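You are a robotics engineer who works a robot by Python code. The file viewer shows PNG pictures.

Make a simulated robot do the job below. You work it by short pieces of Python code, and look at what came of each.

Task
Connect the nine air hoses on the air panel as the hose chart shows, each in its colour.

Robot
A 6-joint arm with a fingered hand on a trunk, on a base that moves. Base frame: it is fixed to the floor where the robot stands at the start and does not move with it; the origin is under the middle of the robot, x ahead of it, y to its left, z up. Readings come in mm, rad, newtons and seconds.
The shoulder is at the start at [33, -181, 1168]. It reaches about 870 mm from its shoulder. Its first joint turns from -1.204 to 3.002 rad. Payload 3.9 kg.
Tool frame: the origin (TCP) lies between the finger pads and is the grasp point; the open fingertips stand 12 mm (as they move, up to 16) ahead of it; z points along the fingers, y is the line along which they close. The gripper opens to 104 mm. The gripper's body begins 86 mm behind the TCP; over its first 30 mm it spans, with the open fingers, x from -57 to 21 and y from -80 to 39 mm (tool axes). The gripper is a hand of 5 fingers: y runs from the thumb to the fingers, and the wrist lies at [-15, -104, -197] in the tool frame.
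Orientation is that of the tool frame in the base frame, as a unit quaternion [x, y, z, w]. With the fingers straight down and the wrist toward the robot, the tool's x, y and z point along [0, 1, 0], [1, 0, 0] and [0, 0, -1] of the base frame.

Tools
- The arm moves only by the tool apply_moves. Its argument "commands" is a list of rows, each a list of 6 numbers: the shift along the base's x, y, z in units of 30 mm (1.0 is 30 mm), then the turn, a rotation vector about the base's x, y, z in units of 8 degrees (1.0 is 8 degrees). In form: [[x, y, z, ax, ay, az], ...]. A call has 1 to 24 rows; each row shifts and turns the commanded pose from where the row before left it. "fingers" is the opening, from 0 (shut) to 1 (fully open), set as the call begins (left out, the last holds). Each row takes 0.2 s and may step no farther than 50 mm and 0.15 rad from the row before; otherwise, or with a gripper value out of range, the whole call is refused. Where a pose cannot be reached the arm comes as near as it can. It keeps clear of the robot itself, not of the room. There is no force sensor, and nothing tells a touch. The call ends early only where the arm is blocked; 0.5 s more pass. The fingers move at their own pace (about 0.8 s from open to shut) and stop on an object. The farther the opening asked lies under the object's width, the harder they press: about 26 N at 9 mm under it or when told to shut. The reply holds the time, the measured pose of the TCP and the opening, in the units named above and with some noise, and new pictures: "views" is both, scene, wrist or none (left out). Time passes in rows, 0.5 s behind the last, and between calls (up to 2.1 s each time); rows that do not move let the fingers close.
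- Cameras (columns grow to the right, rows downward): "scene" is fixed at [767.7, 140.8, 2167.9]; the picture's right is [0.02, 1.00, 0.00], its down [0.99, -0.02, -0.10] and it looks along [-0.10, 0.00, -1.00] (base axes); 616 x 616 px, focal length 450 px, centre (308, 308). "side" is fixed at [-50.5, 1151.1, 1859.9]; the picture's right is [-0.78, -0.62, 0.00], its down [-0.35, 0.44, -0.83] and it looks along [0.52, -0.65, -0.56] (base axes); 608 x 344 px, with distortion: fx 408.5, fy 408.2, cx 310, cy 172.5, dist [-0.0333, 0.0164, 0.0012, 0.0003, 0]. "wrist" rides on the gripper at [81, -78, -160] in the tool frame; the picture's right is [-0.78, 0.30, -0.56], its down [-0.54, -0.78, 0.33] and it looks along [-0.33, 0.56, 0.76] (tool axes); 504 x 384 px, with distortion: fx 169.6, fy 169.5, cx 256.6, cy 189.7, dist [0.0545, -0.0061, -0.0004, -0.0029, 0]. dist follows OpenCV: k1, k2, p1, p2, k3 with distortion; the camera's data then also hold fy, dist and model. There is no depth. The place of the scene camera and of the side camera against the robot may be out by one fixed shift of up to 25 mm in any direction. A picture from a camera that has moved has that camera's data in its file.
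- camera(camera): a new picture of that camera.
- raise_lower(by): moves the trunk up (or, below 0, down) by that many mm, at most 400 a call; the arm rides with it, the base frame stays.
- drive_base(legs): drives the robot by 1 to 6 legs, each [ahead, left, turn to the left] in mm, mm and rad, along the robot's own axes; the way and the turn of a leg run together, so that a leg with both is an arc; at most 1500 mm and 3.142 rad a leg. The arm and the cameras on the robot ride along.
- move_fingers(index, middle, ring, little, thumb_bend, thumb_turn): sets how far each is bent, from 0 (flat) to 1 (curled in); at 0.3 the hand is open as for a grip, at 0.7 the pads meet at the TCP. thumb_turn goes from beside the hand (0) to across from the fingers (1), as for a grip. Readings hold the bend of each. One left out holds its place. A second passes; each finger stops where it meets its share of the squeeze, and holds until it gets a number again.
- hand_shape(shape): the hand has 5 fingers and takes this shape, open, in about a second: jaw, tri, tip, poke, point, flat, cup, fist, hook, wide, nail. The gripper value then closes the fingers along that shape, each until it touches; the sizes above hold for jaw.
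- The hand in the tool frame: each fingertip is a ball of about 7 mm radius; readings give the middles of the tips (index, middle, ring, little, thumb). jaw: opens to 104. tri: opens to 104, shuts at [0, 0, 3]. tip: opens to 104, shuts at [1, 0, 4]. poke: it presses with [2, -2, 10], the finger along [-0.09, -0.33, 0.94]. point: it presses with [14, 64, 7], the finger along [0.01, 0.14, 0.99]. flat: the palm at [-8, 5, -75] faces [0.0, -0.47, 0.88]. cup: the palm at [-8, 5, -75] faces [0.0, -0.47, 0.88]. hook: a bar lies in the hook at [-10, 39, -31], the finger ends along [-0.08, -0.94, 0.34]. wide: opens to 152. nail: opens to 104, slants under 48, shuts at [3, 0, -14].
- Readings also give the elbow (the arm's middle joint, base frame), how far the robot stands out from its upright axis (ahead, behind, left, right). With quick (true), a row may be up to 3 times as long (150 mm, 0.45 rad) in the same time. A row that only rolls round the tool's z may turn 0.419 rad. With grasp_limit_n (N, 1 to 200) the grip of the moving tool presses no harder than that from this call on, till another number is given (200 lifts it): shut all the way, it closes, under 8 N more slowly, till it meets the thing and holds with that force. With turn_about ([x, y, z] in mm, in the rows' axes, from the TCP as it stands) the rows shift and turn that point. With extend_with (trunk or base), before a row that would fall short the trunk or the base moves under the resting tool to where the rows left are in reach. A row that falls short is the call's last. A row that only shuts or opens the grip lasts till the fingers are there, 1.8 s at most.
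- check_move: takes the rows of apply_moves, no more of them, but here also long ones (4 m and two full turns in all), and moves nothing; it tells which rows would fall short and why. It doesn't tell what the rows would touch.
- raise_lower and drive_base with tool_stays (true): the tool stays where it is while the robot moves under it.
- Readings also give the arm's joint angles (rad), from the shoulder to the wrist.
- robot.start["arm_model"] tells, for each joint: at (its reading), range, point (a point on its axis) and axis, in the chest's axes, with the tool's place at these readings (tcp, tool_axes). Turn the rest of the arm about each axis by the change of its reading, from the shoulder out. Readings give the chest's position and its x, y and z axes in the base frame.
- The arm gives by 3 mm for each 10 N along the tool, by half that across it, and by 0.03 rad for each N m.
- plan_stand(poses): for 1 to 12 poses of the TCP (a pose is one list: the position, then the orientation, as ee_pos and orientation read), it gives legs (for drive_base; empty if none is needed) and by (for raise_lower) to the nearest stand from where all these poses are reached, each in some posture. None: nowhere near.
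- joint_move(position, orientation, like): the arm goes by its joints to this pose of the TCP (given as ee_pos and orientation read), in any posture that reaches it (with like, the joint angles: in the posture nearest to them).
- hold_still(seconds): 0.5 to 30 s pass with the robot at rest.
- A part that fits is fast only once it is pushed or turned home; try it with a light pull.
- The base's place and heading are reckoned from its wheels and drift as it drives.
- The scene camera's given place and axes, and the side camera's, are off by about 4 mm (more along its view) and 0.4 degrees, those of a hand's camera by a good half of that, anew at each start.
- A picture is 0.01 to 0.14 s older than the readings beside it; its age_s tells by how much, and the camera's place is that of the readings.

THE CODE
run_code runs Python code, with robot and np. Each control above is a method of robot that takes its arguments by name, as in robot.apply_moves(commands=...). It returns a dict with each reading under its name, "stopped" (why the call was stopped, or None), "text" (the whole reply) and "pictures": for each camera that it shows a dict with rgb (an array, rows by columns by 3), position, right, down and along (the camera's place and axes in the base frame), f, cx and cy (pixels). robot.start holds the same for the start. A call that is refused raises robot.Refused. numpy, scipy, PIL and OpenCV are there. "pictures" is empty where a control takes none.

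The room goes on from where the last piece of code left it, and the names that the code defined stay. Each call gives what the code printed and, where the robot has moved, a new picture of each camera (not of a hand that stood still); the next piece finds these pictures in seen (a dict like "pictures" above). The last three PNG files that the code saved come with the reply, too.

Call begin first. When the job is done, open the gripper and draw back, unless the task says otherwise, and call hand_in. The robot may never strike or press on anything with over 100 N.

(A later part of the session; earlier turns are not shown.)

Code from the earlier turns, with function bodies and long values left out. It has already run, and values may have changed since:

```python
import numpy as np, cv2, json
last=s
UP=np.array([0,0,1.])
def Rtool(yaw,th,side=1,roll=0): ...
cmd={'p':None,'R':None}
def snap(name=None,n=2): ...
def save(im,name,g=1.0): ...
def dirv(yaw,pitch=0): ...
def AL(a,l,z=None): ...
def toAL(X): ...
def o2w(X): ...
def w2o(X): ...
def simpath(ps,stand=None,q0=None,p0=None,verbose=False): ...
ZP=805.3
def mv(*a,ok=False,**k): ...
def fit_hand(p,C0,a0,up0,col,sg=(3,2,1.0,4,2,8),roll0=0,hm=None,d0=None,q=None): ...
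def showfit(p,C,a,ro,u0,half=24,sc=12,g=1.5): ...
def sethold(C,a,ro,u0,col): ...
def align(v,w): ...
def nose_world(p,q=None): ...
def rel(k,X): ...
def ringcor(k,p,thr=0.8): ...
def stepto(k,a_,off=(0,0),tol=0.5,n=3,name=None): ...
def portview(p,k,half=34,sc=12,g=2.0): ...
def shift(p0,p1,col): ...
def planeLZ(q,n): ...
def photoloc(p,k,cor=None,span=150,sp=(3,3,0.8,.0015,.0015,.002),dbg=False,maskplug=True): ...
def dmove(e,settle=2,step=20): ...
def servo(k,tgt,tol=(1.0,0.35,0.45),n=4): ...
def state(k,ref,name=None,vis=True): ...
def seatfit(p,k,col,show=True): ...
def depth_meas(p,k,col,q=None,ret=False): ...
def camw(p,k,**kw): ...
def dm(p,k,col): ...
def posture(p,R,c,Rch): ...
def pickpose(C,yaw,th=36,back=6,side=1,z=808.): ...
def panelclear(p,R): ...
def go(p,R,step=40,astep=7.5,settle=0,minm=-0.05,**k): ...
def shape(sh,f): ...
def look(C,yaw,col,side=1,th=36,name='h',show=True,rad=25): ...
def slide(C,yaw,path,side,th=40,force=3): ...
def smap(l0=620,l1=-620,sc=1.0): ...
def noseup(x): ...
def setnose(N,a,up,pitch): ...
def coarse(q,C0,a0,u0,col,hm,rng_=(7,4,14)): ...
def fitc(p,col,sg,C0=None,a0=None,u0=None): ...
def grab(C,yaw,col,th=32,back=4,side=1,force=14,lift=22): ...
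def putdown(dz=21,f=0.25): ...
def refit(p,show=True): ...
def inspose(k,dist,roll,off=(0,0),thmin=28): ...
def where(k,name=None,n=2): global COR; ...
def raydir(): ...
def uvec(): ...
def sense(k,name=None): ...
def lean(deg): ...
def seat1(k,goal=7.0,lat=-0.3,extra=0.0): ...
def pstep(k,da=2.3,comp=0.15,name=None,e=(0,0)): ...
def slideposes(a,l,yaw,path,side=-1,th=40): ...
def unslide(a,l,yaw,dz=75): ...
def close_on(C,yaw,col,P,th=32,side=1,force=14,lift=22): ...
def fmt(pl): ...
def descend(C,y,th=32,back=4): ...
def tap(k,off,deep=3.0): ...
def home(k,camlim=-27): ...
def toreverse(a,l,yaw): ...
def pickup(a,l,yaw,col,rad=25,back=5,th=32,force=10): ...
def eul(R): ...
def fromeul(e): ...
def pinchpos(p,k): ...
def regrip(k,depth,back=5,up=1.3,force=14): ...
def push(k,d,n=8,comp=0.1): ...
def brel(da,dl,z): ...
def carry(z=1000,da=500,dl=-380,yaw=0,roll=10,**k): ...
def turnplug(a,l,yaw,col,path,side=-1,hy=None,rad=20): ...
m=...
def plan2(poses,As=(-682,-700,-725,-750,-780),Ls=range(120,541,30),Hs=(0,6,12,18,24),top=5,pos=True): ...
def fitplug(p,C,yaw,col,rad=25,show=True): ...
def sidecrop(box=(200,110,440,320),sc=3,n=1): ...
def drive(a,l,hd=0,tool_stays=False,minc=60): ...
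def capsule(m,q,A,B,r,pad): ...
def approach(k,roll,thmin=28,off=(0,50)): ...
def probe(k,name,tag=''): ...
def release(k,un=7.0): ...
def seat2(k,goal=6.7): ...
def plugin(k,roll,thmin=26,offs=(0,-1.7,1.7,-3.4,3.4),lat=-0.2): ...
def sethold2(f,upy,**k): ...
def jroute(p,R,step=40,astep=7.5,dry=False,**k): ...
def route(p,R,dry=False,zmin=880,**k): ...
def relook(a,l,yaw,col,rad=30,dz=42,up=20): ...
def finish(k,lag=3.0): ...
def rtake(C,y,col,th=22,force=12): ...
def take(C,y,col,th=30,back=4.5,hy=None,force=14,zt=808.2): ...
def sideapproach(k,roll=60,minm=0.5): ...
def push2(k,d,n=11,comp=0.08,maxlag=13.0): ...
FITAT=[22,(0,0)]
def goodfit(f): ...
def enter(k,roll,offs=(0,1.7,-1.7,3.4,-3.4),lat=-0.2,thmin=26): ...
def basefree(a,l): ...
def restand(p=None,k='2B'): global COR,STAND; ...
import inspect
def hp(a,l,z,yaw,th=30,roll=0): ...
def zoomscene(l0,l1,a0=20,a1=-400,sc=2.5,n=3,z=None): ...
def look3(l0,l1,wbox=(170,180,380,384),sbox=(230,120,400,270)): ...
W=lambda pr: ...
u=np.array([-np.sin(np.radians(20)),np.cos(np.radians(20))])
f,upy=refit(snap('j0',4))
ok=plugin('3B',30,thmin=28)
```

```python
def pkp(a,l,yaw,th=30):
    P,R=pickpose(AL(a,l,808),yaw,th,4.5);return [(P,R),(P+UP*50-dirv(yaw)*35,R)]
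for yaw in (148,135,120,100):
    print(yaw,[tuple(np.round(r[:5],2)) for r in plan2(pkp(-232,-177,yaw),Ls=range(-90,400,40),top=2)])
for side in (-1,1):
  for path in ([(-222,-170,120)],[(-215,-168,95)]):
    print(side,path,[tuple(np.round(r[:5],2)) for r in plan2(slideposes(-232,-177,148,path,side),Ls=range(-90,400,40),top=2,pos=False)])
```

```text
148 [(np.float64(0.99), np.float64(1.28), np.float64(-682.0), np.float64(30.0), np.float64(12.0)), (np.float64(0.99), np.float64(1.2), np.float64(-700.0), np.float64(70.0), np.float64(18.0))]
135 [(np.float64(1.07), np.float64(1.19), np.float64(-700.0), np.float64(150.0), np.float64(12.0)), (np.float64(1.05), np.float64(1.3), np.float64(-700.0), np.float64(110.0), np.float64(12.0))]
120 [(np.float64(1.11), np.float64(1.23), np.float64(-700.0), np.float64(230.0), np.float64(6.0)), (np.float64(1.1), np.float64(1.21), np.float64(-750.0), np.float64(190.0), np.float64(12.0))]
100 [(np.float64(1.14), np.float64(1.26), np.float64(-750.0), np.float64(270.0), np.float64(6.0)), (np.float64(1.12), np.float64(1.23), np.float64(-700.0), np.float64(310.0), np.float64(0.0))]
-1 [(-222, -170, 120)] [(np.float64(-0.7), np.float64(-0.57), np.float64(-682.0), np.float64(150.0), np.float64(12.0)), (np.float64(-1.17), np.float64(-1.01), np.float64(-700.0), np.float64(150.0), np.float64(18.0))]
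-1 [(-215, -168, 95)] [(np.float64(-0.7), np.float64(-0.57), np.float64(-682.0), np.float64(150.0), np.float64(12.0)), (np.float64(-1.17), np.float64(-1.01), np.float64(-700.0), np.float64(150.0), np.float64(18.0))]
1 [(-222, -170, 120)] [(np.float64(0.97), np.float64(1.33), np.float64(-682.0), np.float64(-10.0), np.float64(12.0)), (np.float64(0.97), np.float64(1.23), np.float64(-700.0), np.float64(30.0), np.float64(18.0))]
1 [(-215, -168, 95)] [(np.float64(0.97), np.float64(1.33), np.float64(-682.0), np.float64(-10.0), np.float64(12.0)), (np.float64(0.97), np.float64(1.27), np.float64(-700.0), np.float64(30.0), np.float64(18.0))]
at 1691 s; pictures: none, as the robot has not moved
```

```python
route(*hp(-200,-60,1020,30,35,0),step=30)
drive(-700,70,16)
route(*hp(-170,-200,960,30,30,0),step=30,settle=2)
restand(k='4')
m=zoomscene(250,-500,a1=-440,sc=1.5);save(m,'m.png')
print(route(*hp(-210,-195,890,148,30),dry=True))
```

```text
Traceback (most recent call last):
  File "code240", line 1, in <module>
    route(*hp(-200,-60,1020,30,35,0),step=30)
    ~~~~~^^^^^^^^^^^^^^^^^^^^^^^^^^^^^^^^^^^^
  File "code184", line 18, in route
    return m if dry else _route(p,R,zmin=zmin,**k)
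                         ~~~~~~^^^^^^^^^^^^^^^^^^^
  File "code120", line 20, in route
    for i,(a_,b_) in enumerate(best[2]): r=go(a_,b_,step=step,astep=astep,**(k if i==n-1 else {}))
                                           ~~^^^^^^^^^^^^^^^^^^^^^^^^^^^^^^^^^^^^^^^^^^^^^^^^^^^^^
  File "code77", line 6, in go
    if 'every row' not in t or ms[0]<-0.6: raise RuntimeError('path margin %s q %s %s'%(ms,q[JI],t[:110]))
                                           ^^^^^^^^^^^^^^^^^^^^^^^^^^^^^^^^^^^^^^^^^^^^^^^^^^^^^^^^^^^^^^^
RuntimeError: path margin [-1.01] q [-0.28  1.29  2.15  0.32 -1.25  2.28] would fall short: row 1 (row 1: the arm can't take that pose from this posture; short by 3.0 mm and 0.017 rad;
at 1693 s; pictures: scene, wrist, side
```

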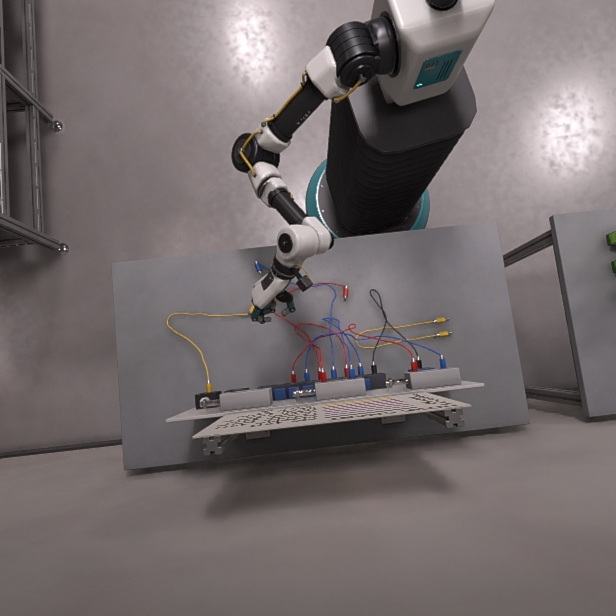

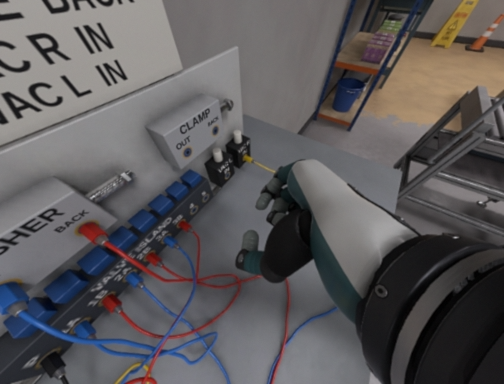

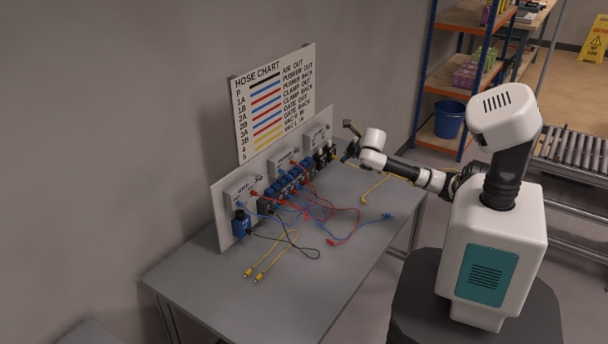

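```python
print(toAL(o2w(cmd['p'])).round())
for ps in [(-220,-150,960,80,30),(-220,-100,960,90,30),(-230,-50,980,95,30),(-200,-200,960,60,30)]:
    try: print(ps,route(*hp(*ps),dry=True)[0])
    except Exception as e: print(ps,'x',str(e)[:60])
```

```text
[-165.  -95. 1040.]
(-220, -150, 960, 80, 30) x target margin -1.4028937613685717 [-0.59  1.79  1.36  2.82 -
(-220, -100, 960, 90, 30) x target margin -1.2308894756164896 [-0.56  1.81  1.49  2.77 -
(-230, -50, 980, 95, 30) x target margin -1.4008941715836982 [-0.5   1.83  1.63  2.62 -
(-200, -200, 960, 60, 30) x target margin -1.536436992479104 [-0.44  1.55  1.49  1.43 -0
at 1693 s; pictures: none, as the robot has not moved
```

```python
drive(-740,70,12)
print(toAL(o2w(cmd['p'])).round(),last['joint angles'])
restand(k='4')
save(zoomscene(250,-500,a1=-440,sc=1.5),'m.png')
for ps in [(-210,-195,900,148,30),(-200,-195,920,135,30),(-180,-200,940,110,30),(-150,-200,960,60,30)]:
    try: print(ps,route(*hp(*ps),dry=True)[0])
    except Exception as e: print(ps,'x',str(e)[:90])
```

```text
base a,l,hd [-735.4   67.2   11.2]
[-158. -332. 1040.] [0.141, 0.88, 0.0, 1.99, 0.182, -1.552, 1.908]
stand [-3.2248  8.5048  0.0178] px 9268 rms 0.86 
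(-210, -195, 900, 148, 30) 0.69
(-200, -195, 920, 135, 30) 0.72
(-180, -200, 940, 110, 30) 1.06
(-150, -200, 960, 60, 30) 1.43
at 1695 s; pictures: scene, wrist, side, m.png
```

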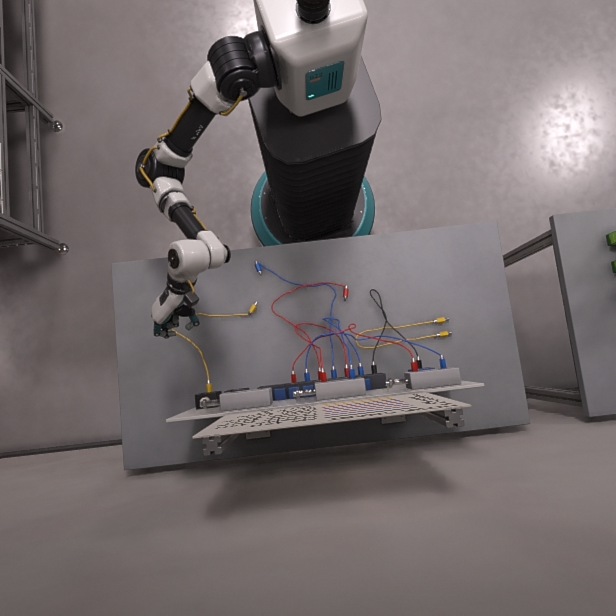

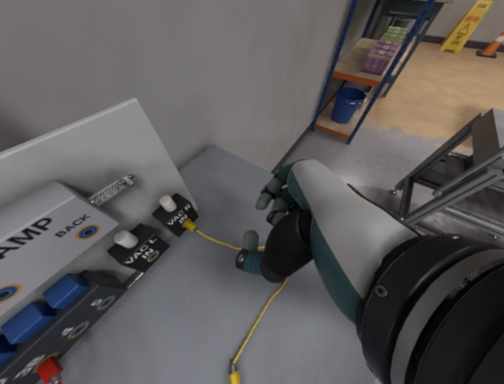

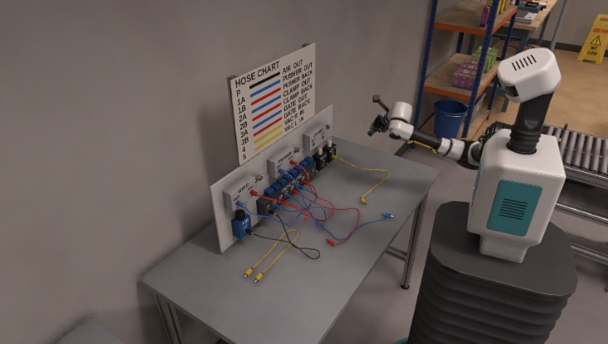

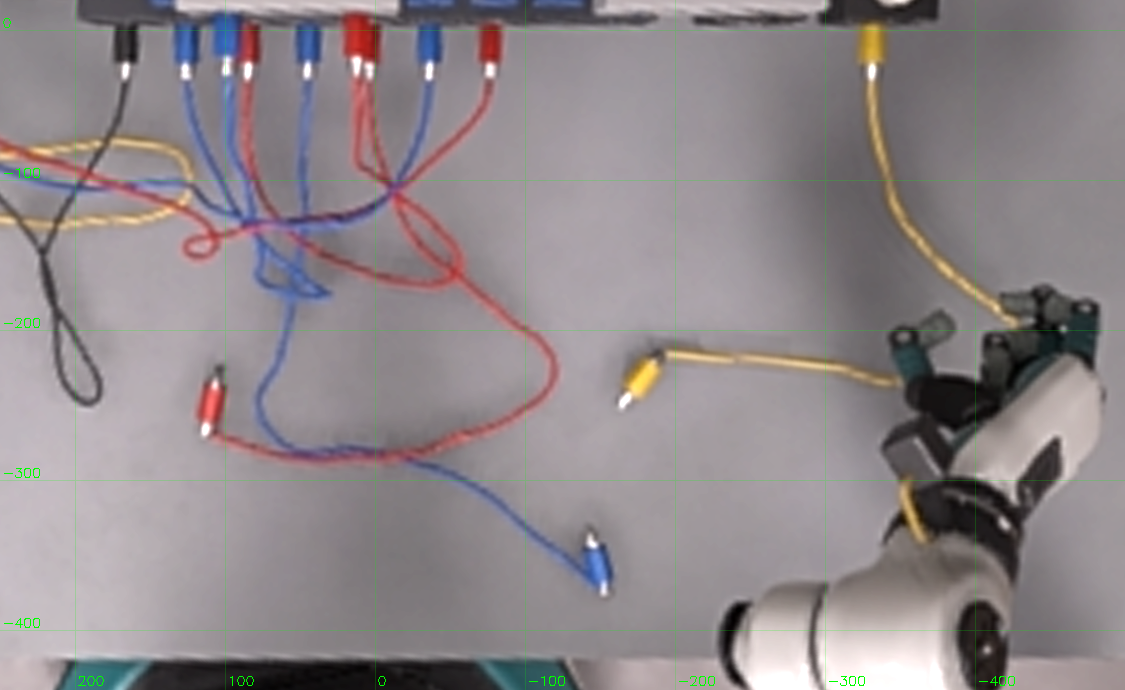

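```python
route(*hp(-170,-230,960,60,30),step=30)
route(*hp(-200,-195,920,135,30),step=30)
drive(-700,50,14,tool_stays=True)
print(last['joint angles'])
C,y=relook(-232,-177,146,'y',rad=30)
```

```text
base a,l,hd [-700.1   49.7   13.3]
[0.113, 1.004, 0.0, 1.688, 1.67, -1.243, -0.223]
plug [-233.8 -181.   805.3] yaw 145.7 145.9 e 1.22 105
at 1709 s; pictures: scene, wrist, side, h.png
```

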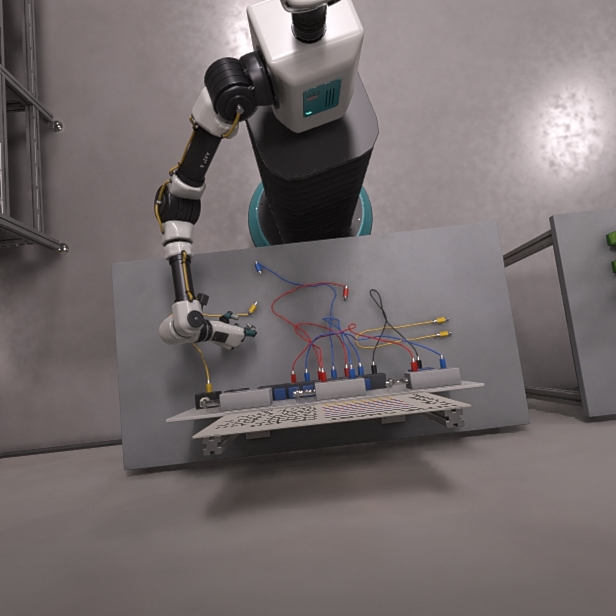

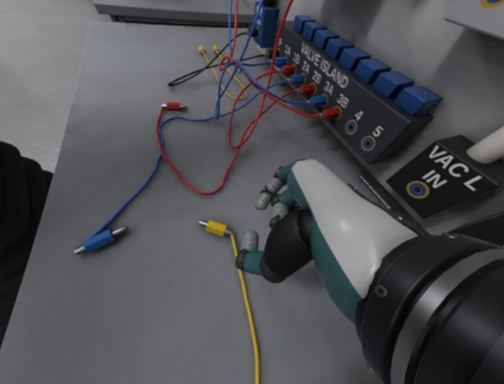

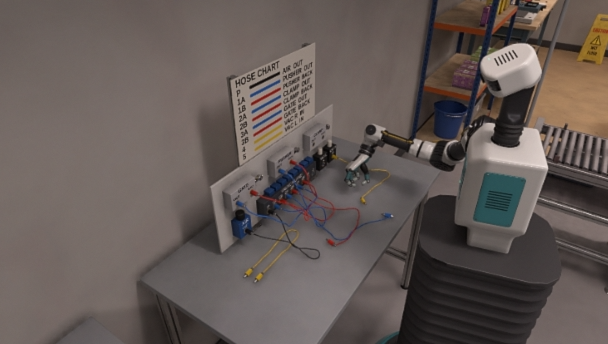

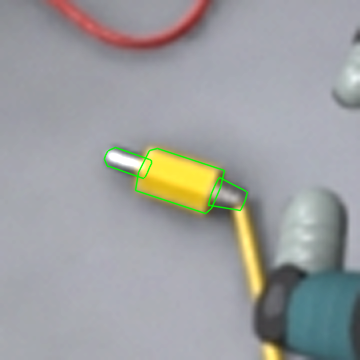

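```python
take(C,y,'y')
go(cmd['p']+UP*60,cmd['R'],step=15,settle=1)
f,upy=refit(snap('j0',3));print(last['width'])
```

```text
at 9 mm: moved [-0.1  0.4  0. ] yaw -0.2
touch z 808.4 back 4.2 lateral -0.2 yaw -0.3
widths 11.7 11.6 8.9
  open [ 0.07 -0.44 -1.03  0.01 -0.19 -3.64] 181 held [ -1.23   2.09   2.74  -0.04   1.22 -16.89] 142 nose up -1.1 3.3
  hold: nose [27.74 -2.47 -1.29] up 4.4 pitch 1.4 yaw 0.0 lever 28.7
  refit [ -1.11   1.63   2.63   0.8    1.93 -19.58] 267 px [231.36 211.79] up(fit) 3.5 up(plane) 2.0
8.8
at 1718 s; pictures: scene, wrist, side, a.png
```

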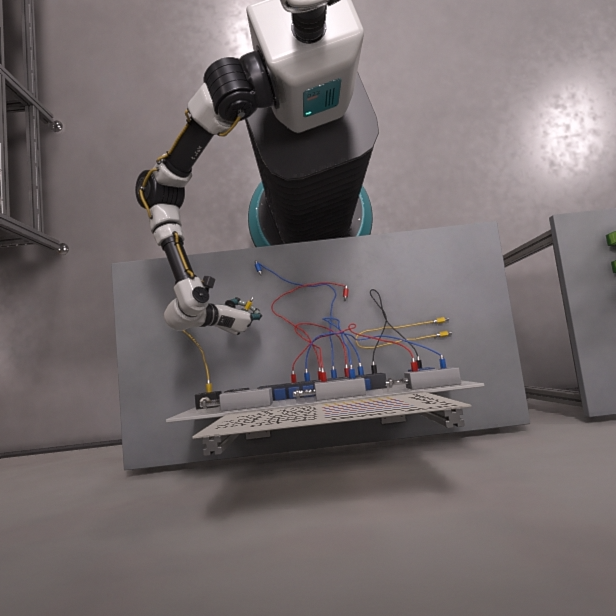

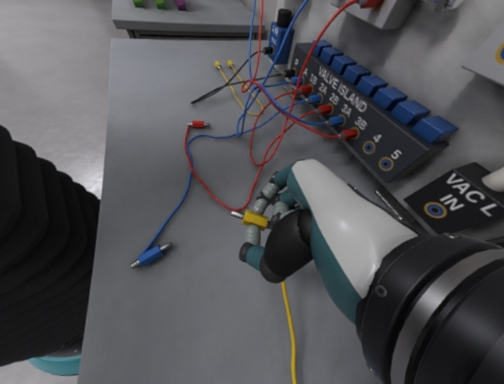

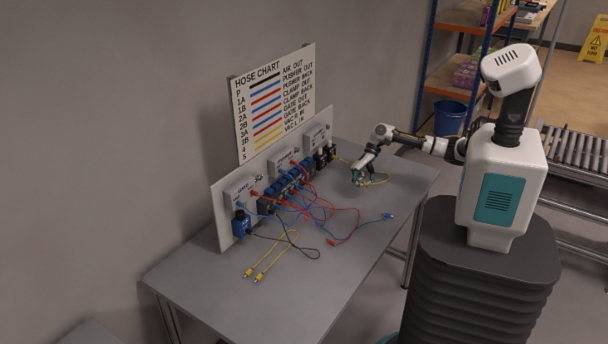

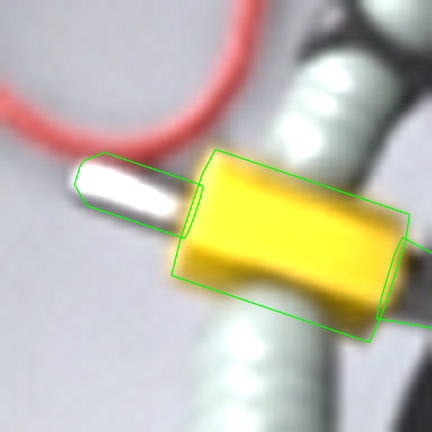

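```python
sethold2(f,upy)
for roll in (22,28):
    poses=[W(inspose('4',90,roll,off=(-25,30))),W(inspose('4',40,roll)),W(inspose('4',-12,roll))]
    print(roll,[tuple(float(x) for x in np.round(r[:5],2)) for r in plan2(poses,As=(-685,-700,-725),Ls=range(50,300,30),Hs=(0,5,10,14),top=4)])
for seq in ([hp(-200,-180,890,110,30),hp(-160,-170,900,70,30),hp(-130,-160,910,30,32),hp(-115,-150,910,5,30,15)],):
    print(simpath(seq)[0])
```

```text
up 3.3 pitch 2.1
22 [(1.18, 1.3, -725.0, 50.0, 14.0), (1.17, 1.23, -725.0, 50.0, 10.0), (1.17, 1.3, -725.0, 80.0, 14.0), (1.16, 1.22, -685.0, 80.0, 10.0)]
28 [(1.18, 1.23, -700.0, 50.0, 10.0), (1.18, 1.24, -725.0, 50.0, 14.0), (1.17, 1.38, -725.0, 50.0, 10.0), (1.17, 1.25, -725.0, 80.0, 14.0)]
[0.78, 0.98, 1.05, 1.15]
at 1718 s; pictures: none, as the robot has not moved
```

```python
for P,R in [hp(-200,-180,890,110,30),hp(-160,-170,900,70,30),hp(-130,-160,910,30,32),hp(-115,-150,910,5,30,15)]:
    go(P,R,step=18,astep=6)
mv(settle=2,quiet=True);restand(k='4')
go(*inspose('4',55,25,off=(-12,10)),step=15,astep=5,settle=2);restand(k='4')
f,upy=refit(snap('j0',3));sethold2(f,upy);print(last['width'],simpath([inspose('4',20,25),inspose('4',-7,25)])[0])
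```

```text
stand [-1.8896 10.1262  0.0179] px 27296 rms 1.26 
stand [-2.1682  9.7088  0.0172] px 8588 rms 0.86 
  refit [ -0.97  -0.07  -0.66  -0.41   3.62 -13.76] 123 px [232.11 211.03] up(fit) 1.0 up(plane) 4.4
   up 3.2 pitch 5.1
8.8 [1.76, 1.99]
at 1727 s; pictures: scene, wrist, side, a.png
```

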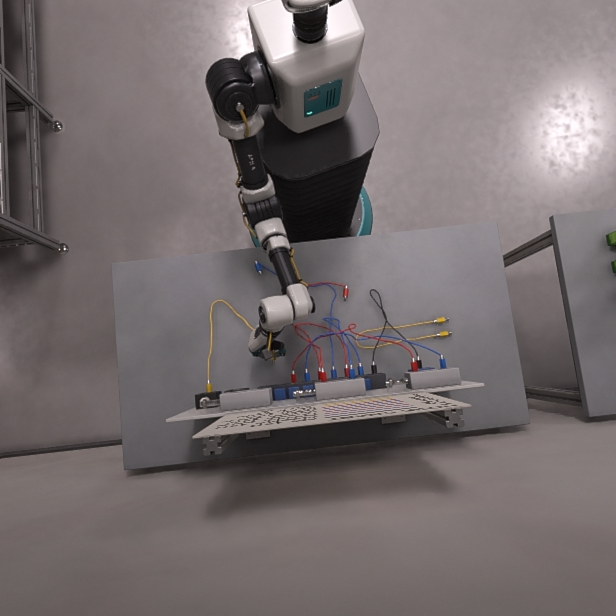

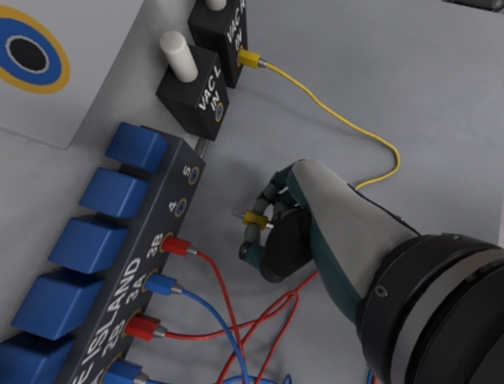

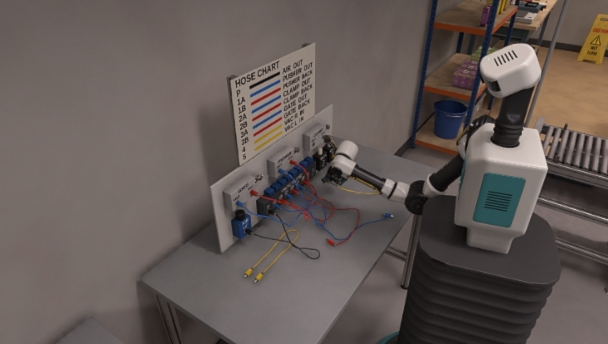

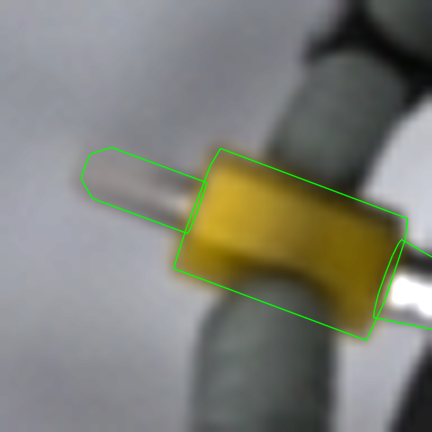

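```python
ok=plugin('4',27,thmin=28);print(ok)
```

```text
refit [ -0.8   -1.04  -0.18   4.44   3.78 -19.08] 95 px [231.59 211.75] up(fit) 1.5 up(plane) 2.3
   up 2.4 pitch -0.4
tap 0 from [-3.5 -0.5 -0.1] to [ 1.6 -1.3 -0.7] shift [1.4 0.8] dep -0.1 dm 0.53 w 9.1
  refit [ -1.04   0.19  -0.13   0.97   4.97 -18.58] 121 px [231.88 211.29] up(fit) 2.1 up(plane) 3.6
   up 3.4 pitch 4.9
tap -1.7 from [-3.1 -0.  -0.9] to [ 2.4  0.3 -2.1] shift [0. 0.] dep 2.4 dm 2.9 w 8.4
   cmd 3.0 dm 2.91 dep 2.3 nose [ 2.3  0.3 -2.1] pinch [-26.4  -0.4  -1.7] shift [0. 0.] w 8.4 cam -23
  lev cmd 4.3 dm 3.41 dep 2.9 nose [ 3.1  0.4 -0.9] pinch [-25.7  -0.3  -0.5] shift [0.2 0. ] w 9.1 cam -23
  push cmd 6.7 dm 5.13 dep 4.3 nose [ 5.5  0.3 -1.2] pinch [-23.2  -0.4  -0.8] shift [ 1.4 -0.6] w 8.7 cam -20
  push cmd 9.1 dm 7.24 dep 6.5 nose [ 7.7  0.2 -0.6] pinch [-21.1  -0.5  -0.2] shift [ 1.4 -0.6] w 8.7 cam -18
open [-20.4  -0.5   1.3] dm 6.67
regrip [-40.3   0.8   0.7] [-40.2  -0.3  -0.6] w 4.2 dm 6.91
  cmd 9.7 dm 7.55 pinch [-39.   -0.1  -1. ] w 4.2 4.6 2.2
  cmd 12.2 dm 8.68 pinch [-37.4  -0.2  -0.6] w 4.3 4.6 2.0
  cmd 14.7 dm 9.54 pinch [-36.2  -0.1  -0.8] w 4.5 3.3 2.0
  cmd 17.2 dm 10.11 pinch [-35.2   0.   -1.2] w 4.5 3.3 2.0
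  cmd 19.7 dm 14.21 pinch [-31.3  -0.3  -0.4] w 4.6 3.3 2.0
  cmd 21.5 dm 14.2 pinch [-31.   -0.5  -0.3] w 4.9 3.3 0.8
  cmd 23.3 dm 14.1 pinch [-30.6  -0.4  -0.5] w 5.2 3.3 1.2
released dm 14.01 13.85
True
at 1760 s; pictures: scene, wrist, side, a.png
```

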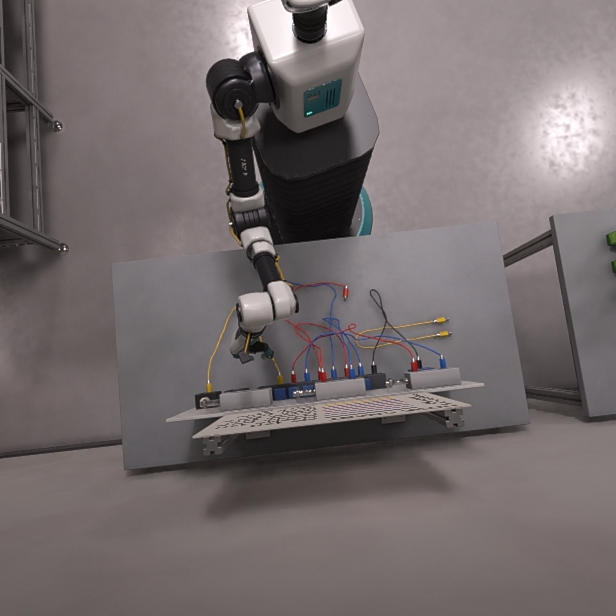

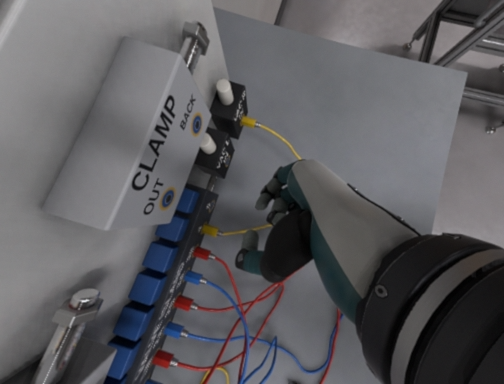

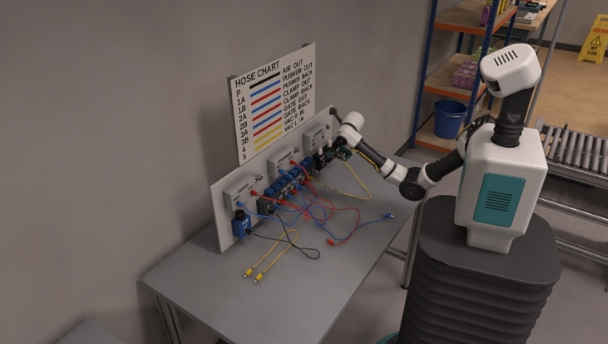

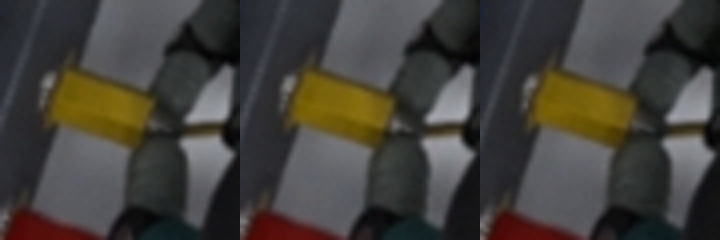

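```python
route(*hp(-130,-260,1040,10,38),step=30)
for side in (-1,1):
    ps=slideposes(-133,388,95,[(-175,400,95)],side)+pkp(-175,400,95)
    print(side,[tuple(float(x) for x in np.round(r[:5],2)) for r in plan2(ps,Ls=range(480,800,40),top=3,pos=False)])
drive(-760,620,14);print(toAL(o2w(cmd['p'])).round())
restand(k='P');save(zoomscene(620,0,a1=-440,sc=1.6),'m.png')
```

```text
-1 [(-1.58, -1.27, -700.0, 480.0, 18.0), (-1.78, -1.49, -700.0, 480.0, 12.0), (-1.79, -1.45, -700.0, 480.0, 24.0)]
1 [(0.9, 1.51, -750.0, 480.0, 12.0), (0.9, 1.89, -780.0, 480.0, 12.0), (0.89, 1.33, -700.0, 480.0, 18.0)]
base a,l,hd [-754.5  610.    13.8]
[-195.  305. 1038.]
stand [-0.4752  7.6618  0.017 ] px 4275 rms 1.19
at 1766 s; pictures: scene, wrist, side, m.png
```

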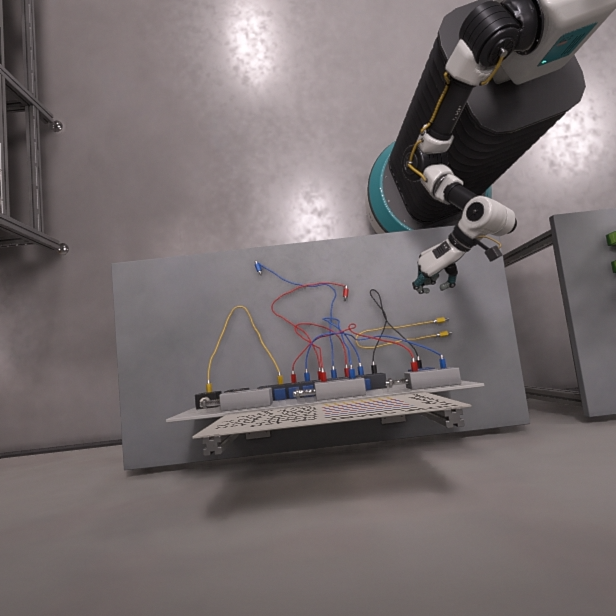

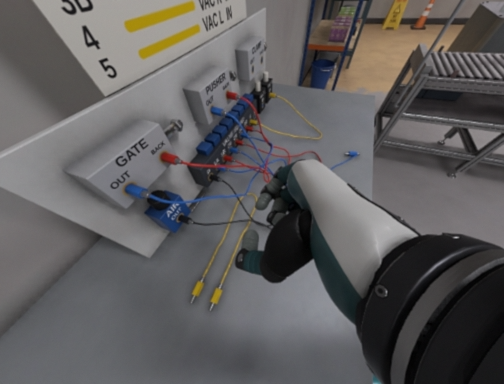

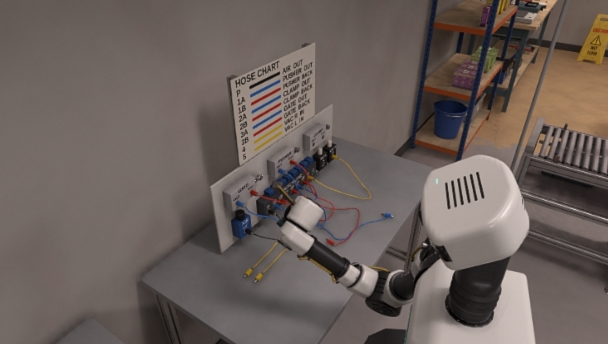

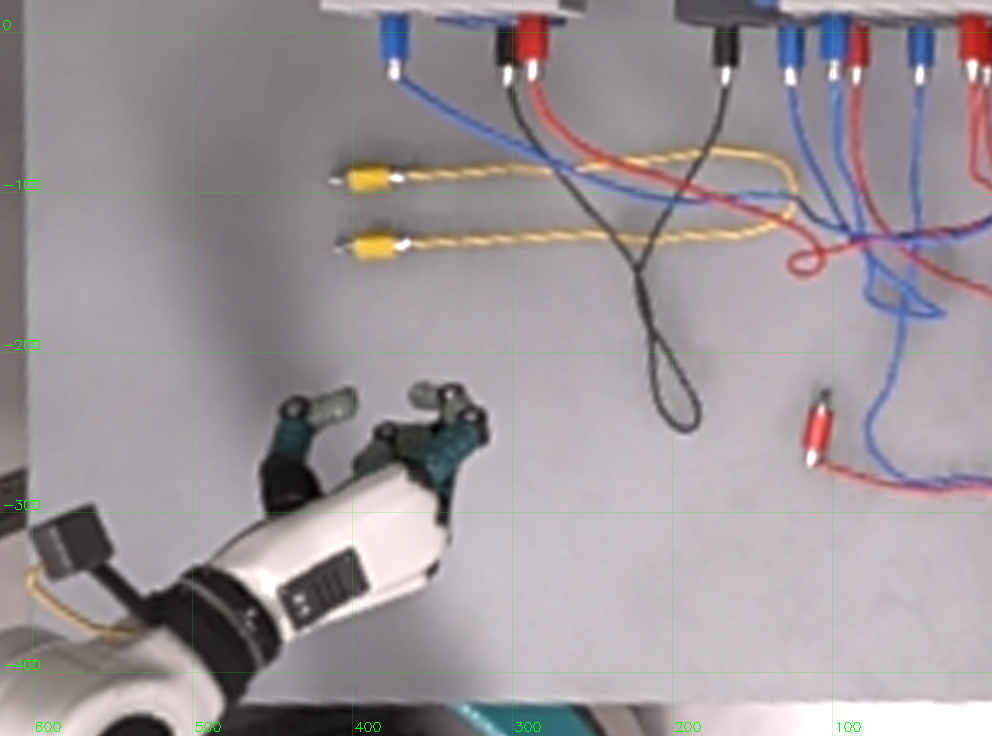

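```python
path=[(-160,410,95),(-200,450,95)]
ps=[(w2o(P),R) for P,R in slideposes(-133,388,95,path,1)]
print(route(*hp(-140,388,900,95,40),dry=True)[0])
route(*hp(-190,380,980,50,38),step=30)
shape('tip',0.28);C=w2o(AL(-133,388,ZP));route(C+UP*85-dirv(95)*5,Rtool(95,40,1))
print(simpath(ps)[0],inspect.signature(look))
C,y=look(C,95,'y',side=1,th=40,rad=18)
```

```text
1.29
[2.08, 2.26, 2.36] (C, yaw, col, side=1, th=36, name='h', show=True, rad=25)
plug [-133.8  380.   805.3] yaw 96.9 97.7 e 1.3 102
at 1776 s; pictures: scene, wrist, side, h.png
```

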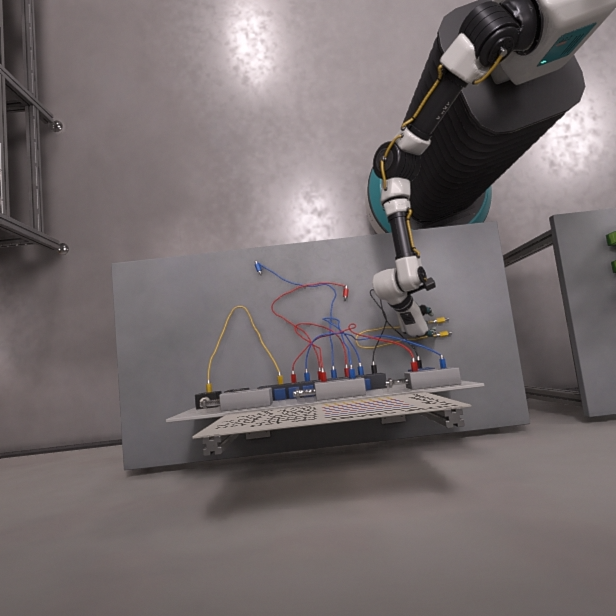

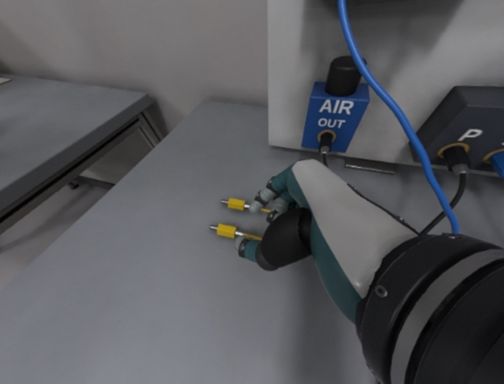

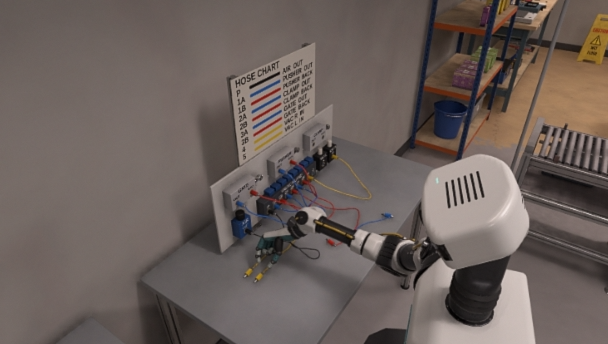

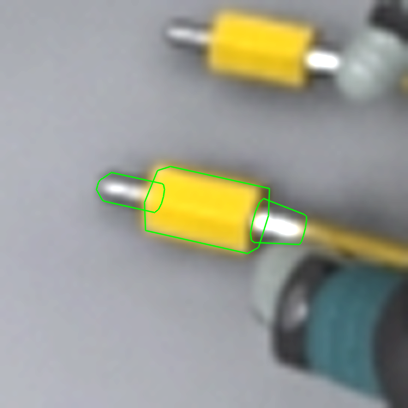

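```python
path=[(-160,400,97),(-190,450,100),(-215,500,102)]
ps=[(w2o(P),R) for P,R in slideposes(-133,380,97,path,1)+pkp(-215,500,102)]
ms=simpath(ps)[0];print(ms)
if min(ms)>0.3:
    slide(C,y,path,1);go(cmd['p']+UP*50-dirv(102)*40,cmd['R'])
    save(zoomscene(620,0,a1=-440,sc=1.6),'m.png')
```

```text
[2.04, 2.19, 2.3, 2.61, 2.32, 2.31]
slide widths 10.2 12.0
at 1788 s; pictures: scene, wrist, side, m.png
```

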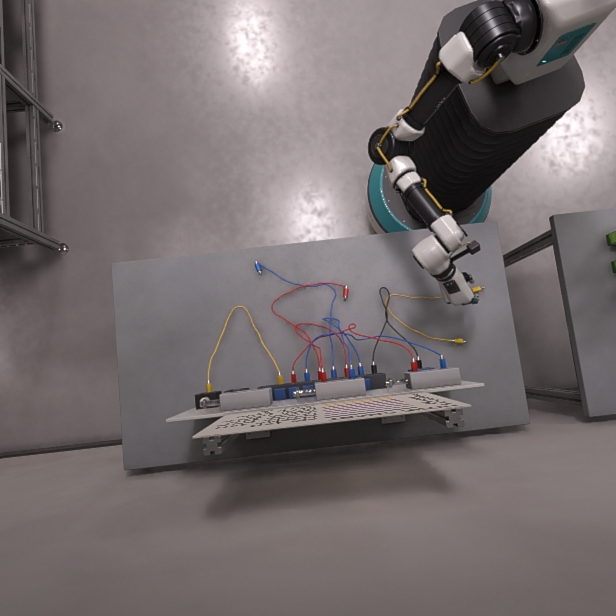

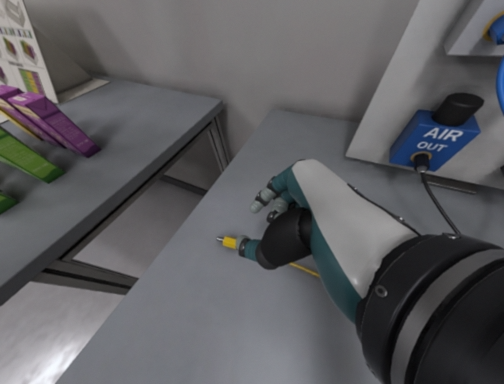

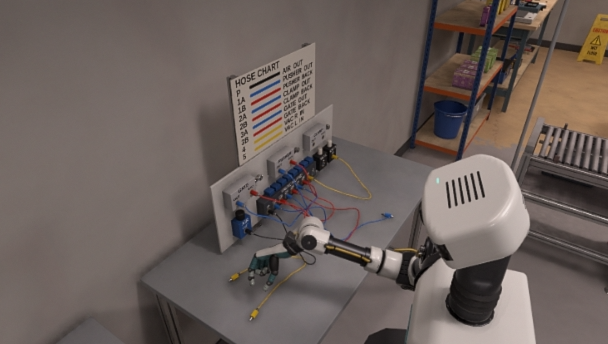

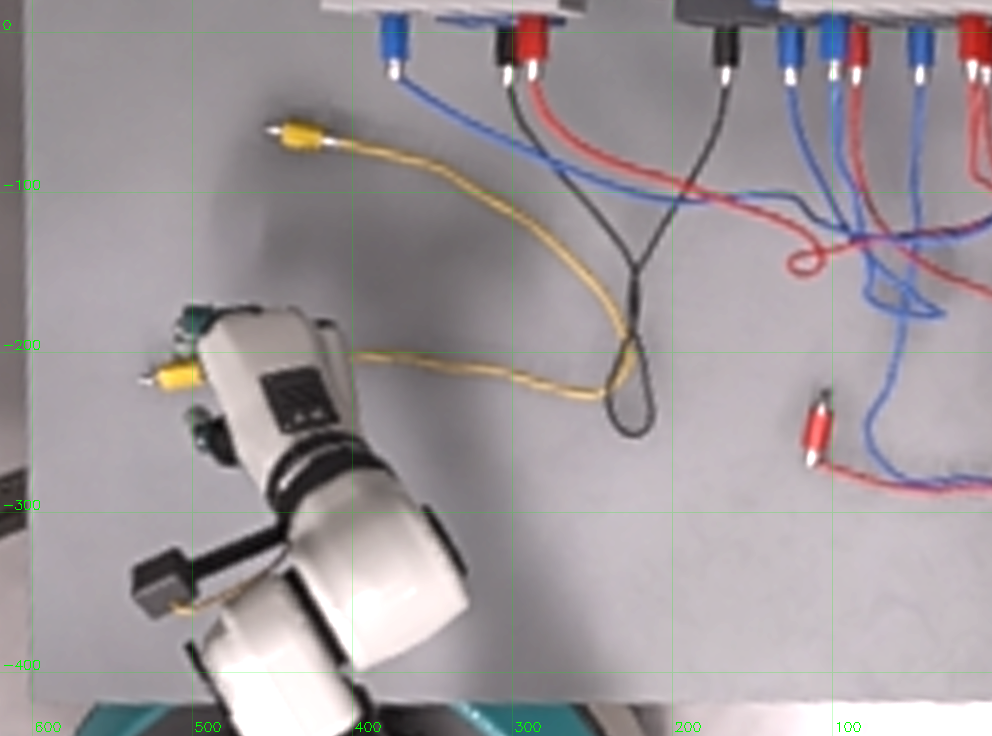

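```python
C,y=relook(-215,503,102,'y',rad=25)
take(C,y,'y')
go(cmd['p']+UP*25,cmd['R'],step=12,settle=1)
f,upy=refit(snap('j0',3));print(last['width'])
for ps in [(-210,560,870,95,35),(-200,560,980,80,45),(-190,520,1100,55,60),(-190,450,1250,30,75),(-190,400,1400,15,95),(-190,350,1430,10,95),(-200,250,1430,10,95)]:
    try: print(ps,route(*hp(*ps),dry=True)[0])
    except Exception as e: print(ps,'x',str(e)[:90])
```

```text
plug [-214.7  500.7  805.3] yaw 102.4 102.4 e 1.42 110
at 9 mm: moved [ 0.8 -0.8  0. ] yaw 0.1
touch z 808.1 back 4.3 lateral 1.0 yaw -0.2
widths 10.7 10.7 8.6
  open [ 0.05 -0.24 -0.57  0.04  0.05 -4.51] 128 held [ -0.37   0.65   0.55   1.7   -0.92 -11.55] 122 nose up -0.5 0.1
  hold: nose [26.87 -2.88  2.31] up 0.7 pitch -1.0 yaw 1.7 lever 29.9
  refit [ -0.24   0.32   0.4    1.36   0.23 -11.58] 118 px [230.46 212.92] up(fit) 0.5 up(plane) -1.6
8.5
(-210, 560, 870, 95, 35) 1.43
(-200, 560, 980, 80, 45) 1.29
(-190, 520, 1100, 55, 60) 0.68
(-190, 450, 1250, 30, 75) 0.55
(-190, 400, 1400, 15, 95) 0.56
(-190, 350, 1430, 10, 95) 0.51
(-200, 250, 1430, 10, 95) 0.24
at 1805 s; pictures: scene, wrist, side, h.png, a.png
```

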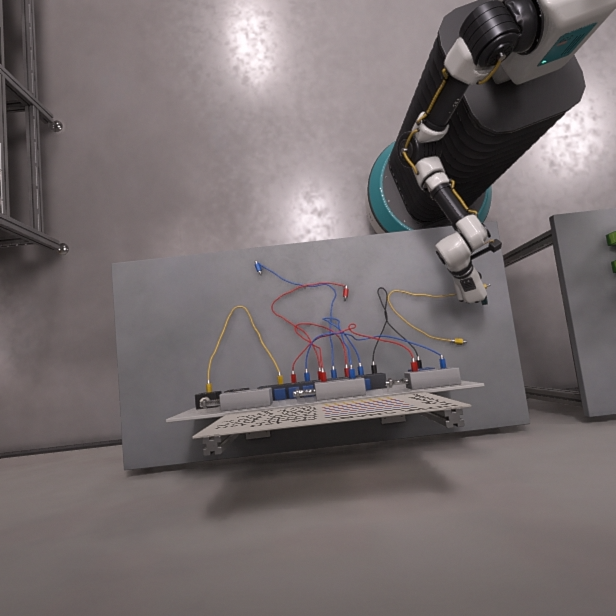

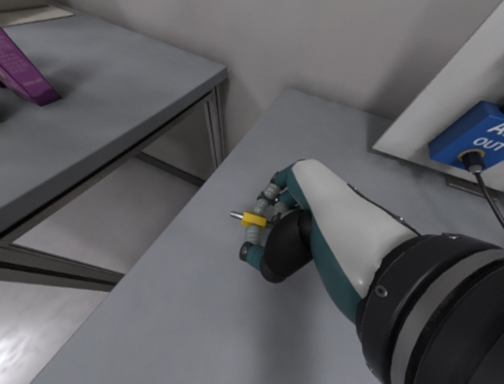

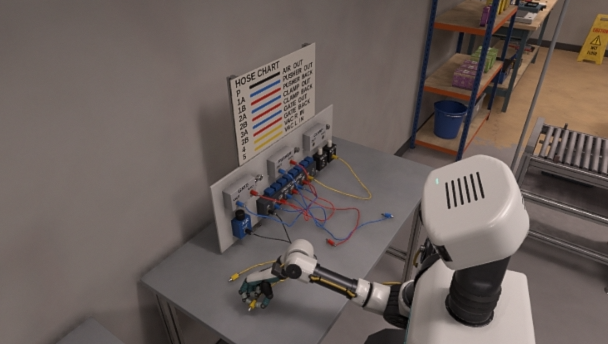

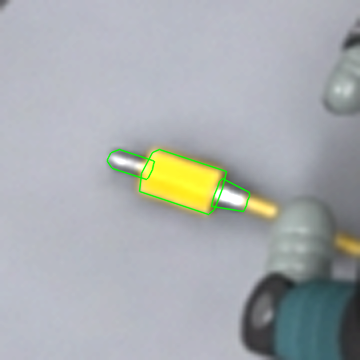

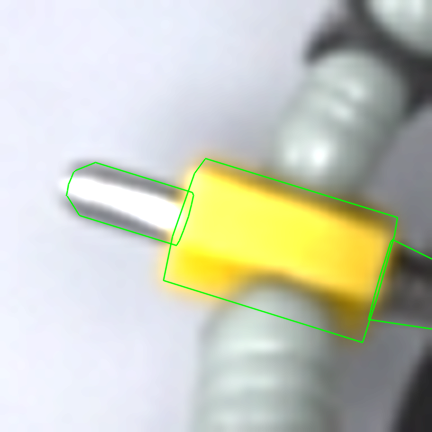

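```python
sethold2(f,upy)
seq=[(-205,520,900,90,38),(-200,510,1000,70,50),(-190,490,1100,50,62),(-190,450,1250,30,78)]
print(simpath([hp(*s) for s in seq])[0])
for s in seq: route(*hp(*s),step=25,astep=5)
mv(settle=2,quiet=True);print(last['width'])
save(sidecrop((150,90,420,344),3.5,n=2),'s.png')
```

```text
up -0.1 pitch 1.4
[1.79, 1.01, 0.62, 0.47]
8.0
at 1816 s; pictures: scene, wrist, side, s.png
```

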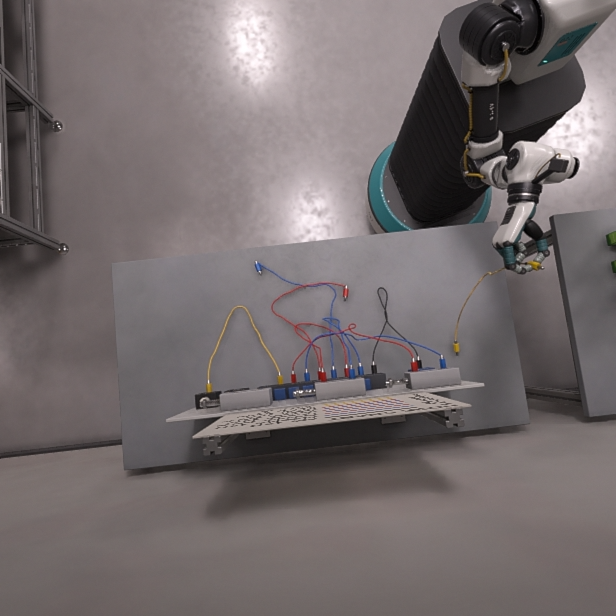

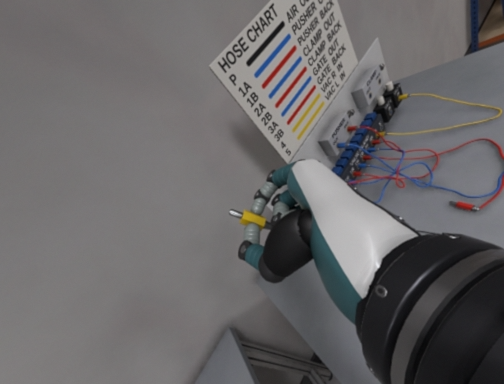

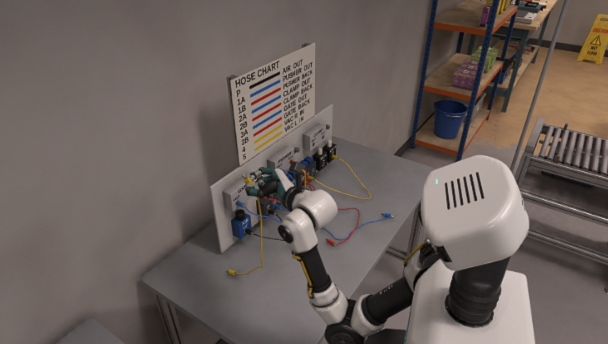

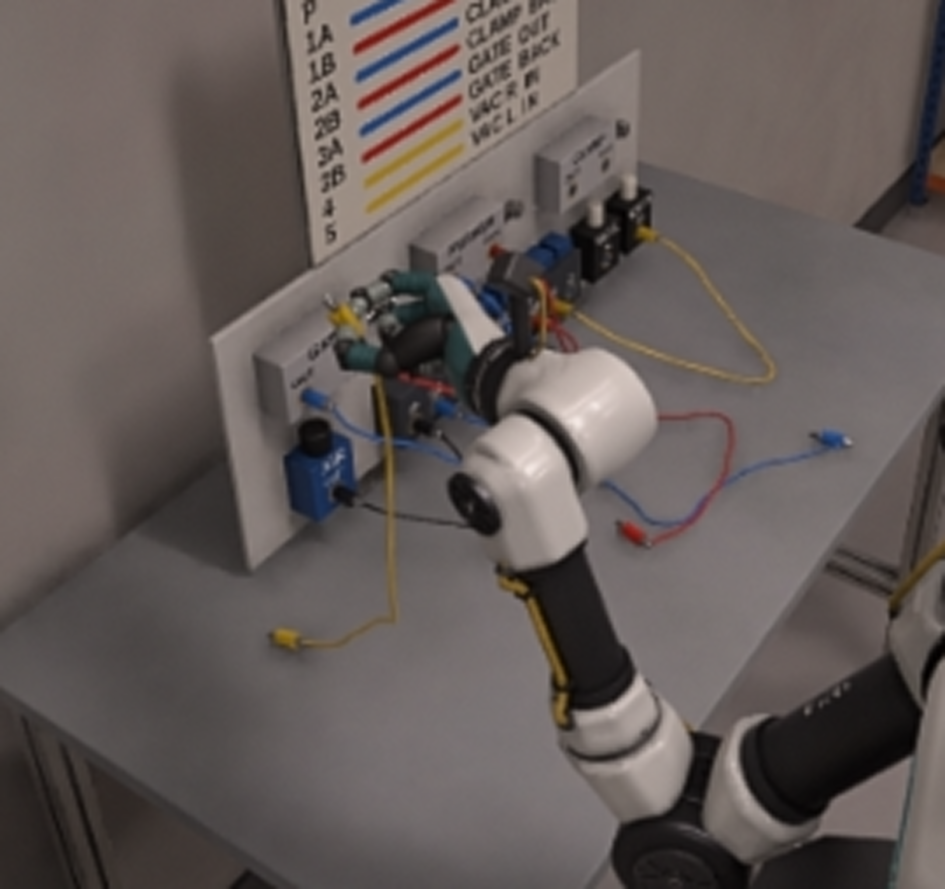

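```python
seq=[(-195,430,1320,22,88),(-195,400,1400,15,95),(-195,390,1450,12,98)]
print(simpath([hp(*s) for s in seq])[0])
for s in seq: route(*hp(*s),step=18,astep=4)
mv(settle=4,quiet=True);print(last['width'],last['joint angles'],last['trunk travel left (down, up)'])
save(sidecrop((150,60,420,344),3.3,n=2),'s.png')
```

```text
[0.56, 0.72, 1.08]
7.8 [0.995, -0.012, 0.0, 2.082, -0.81, -1.391, 1.712] [-371.0, 86.0]
at 1825 s; pictures: scene, wrist, side, s.png
```

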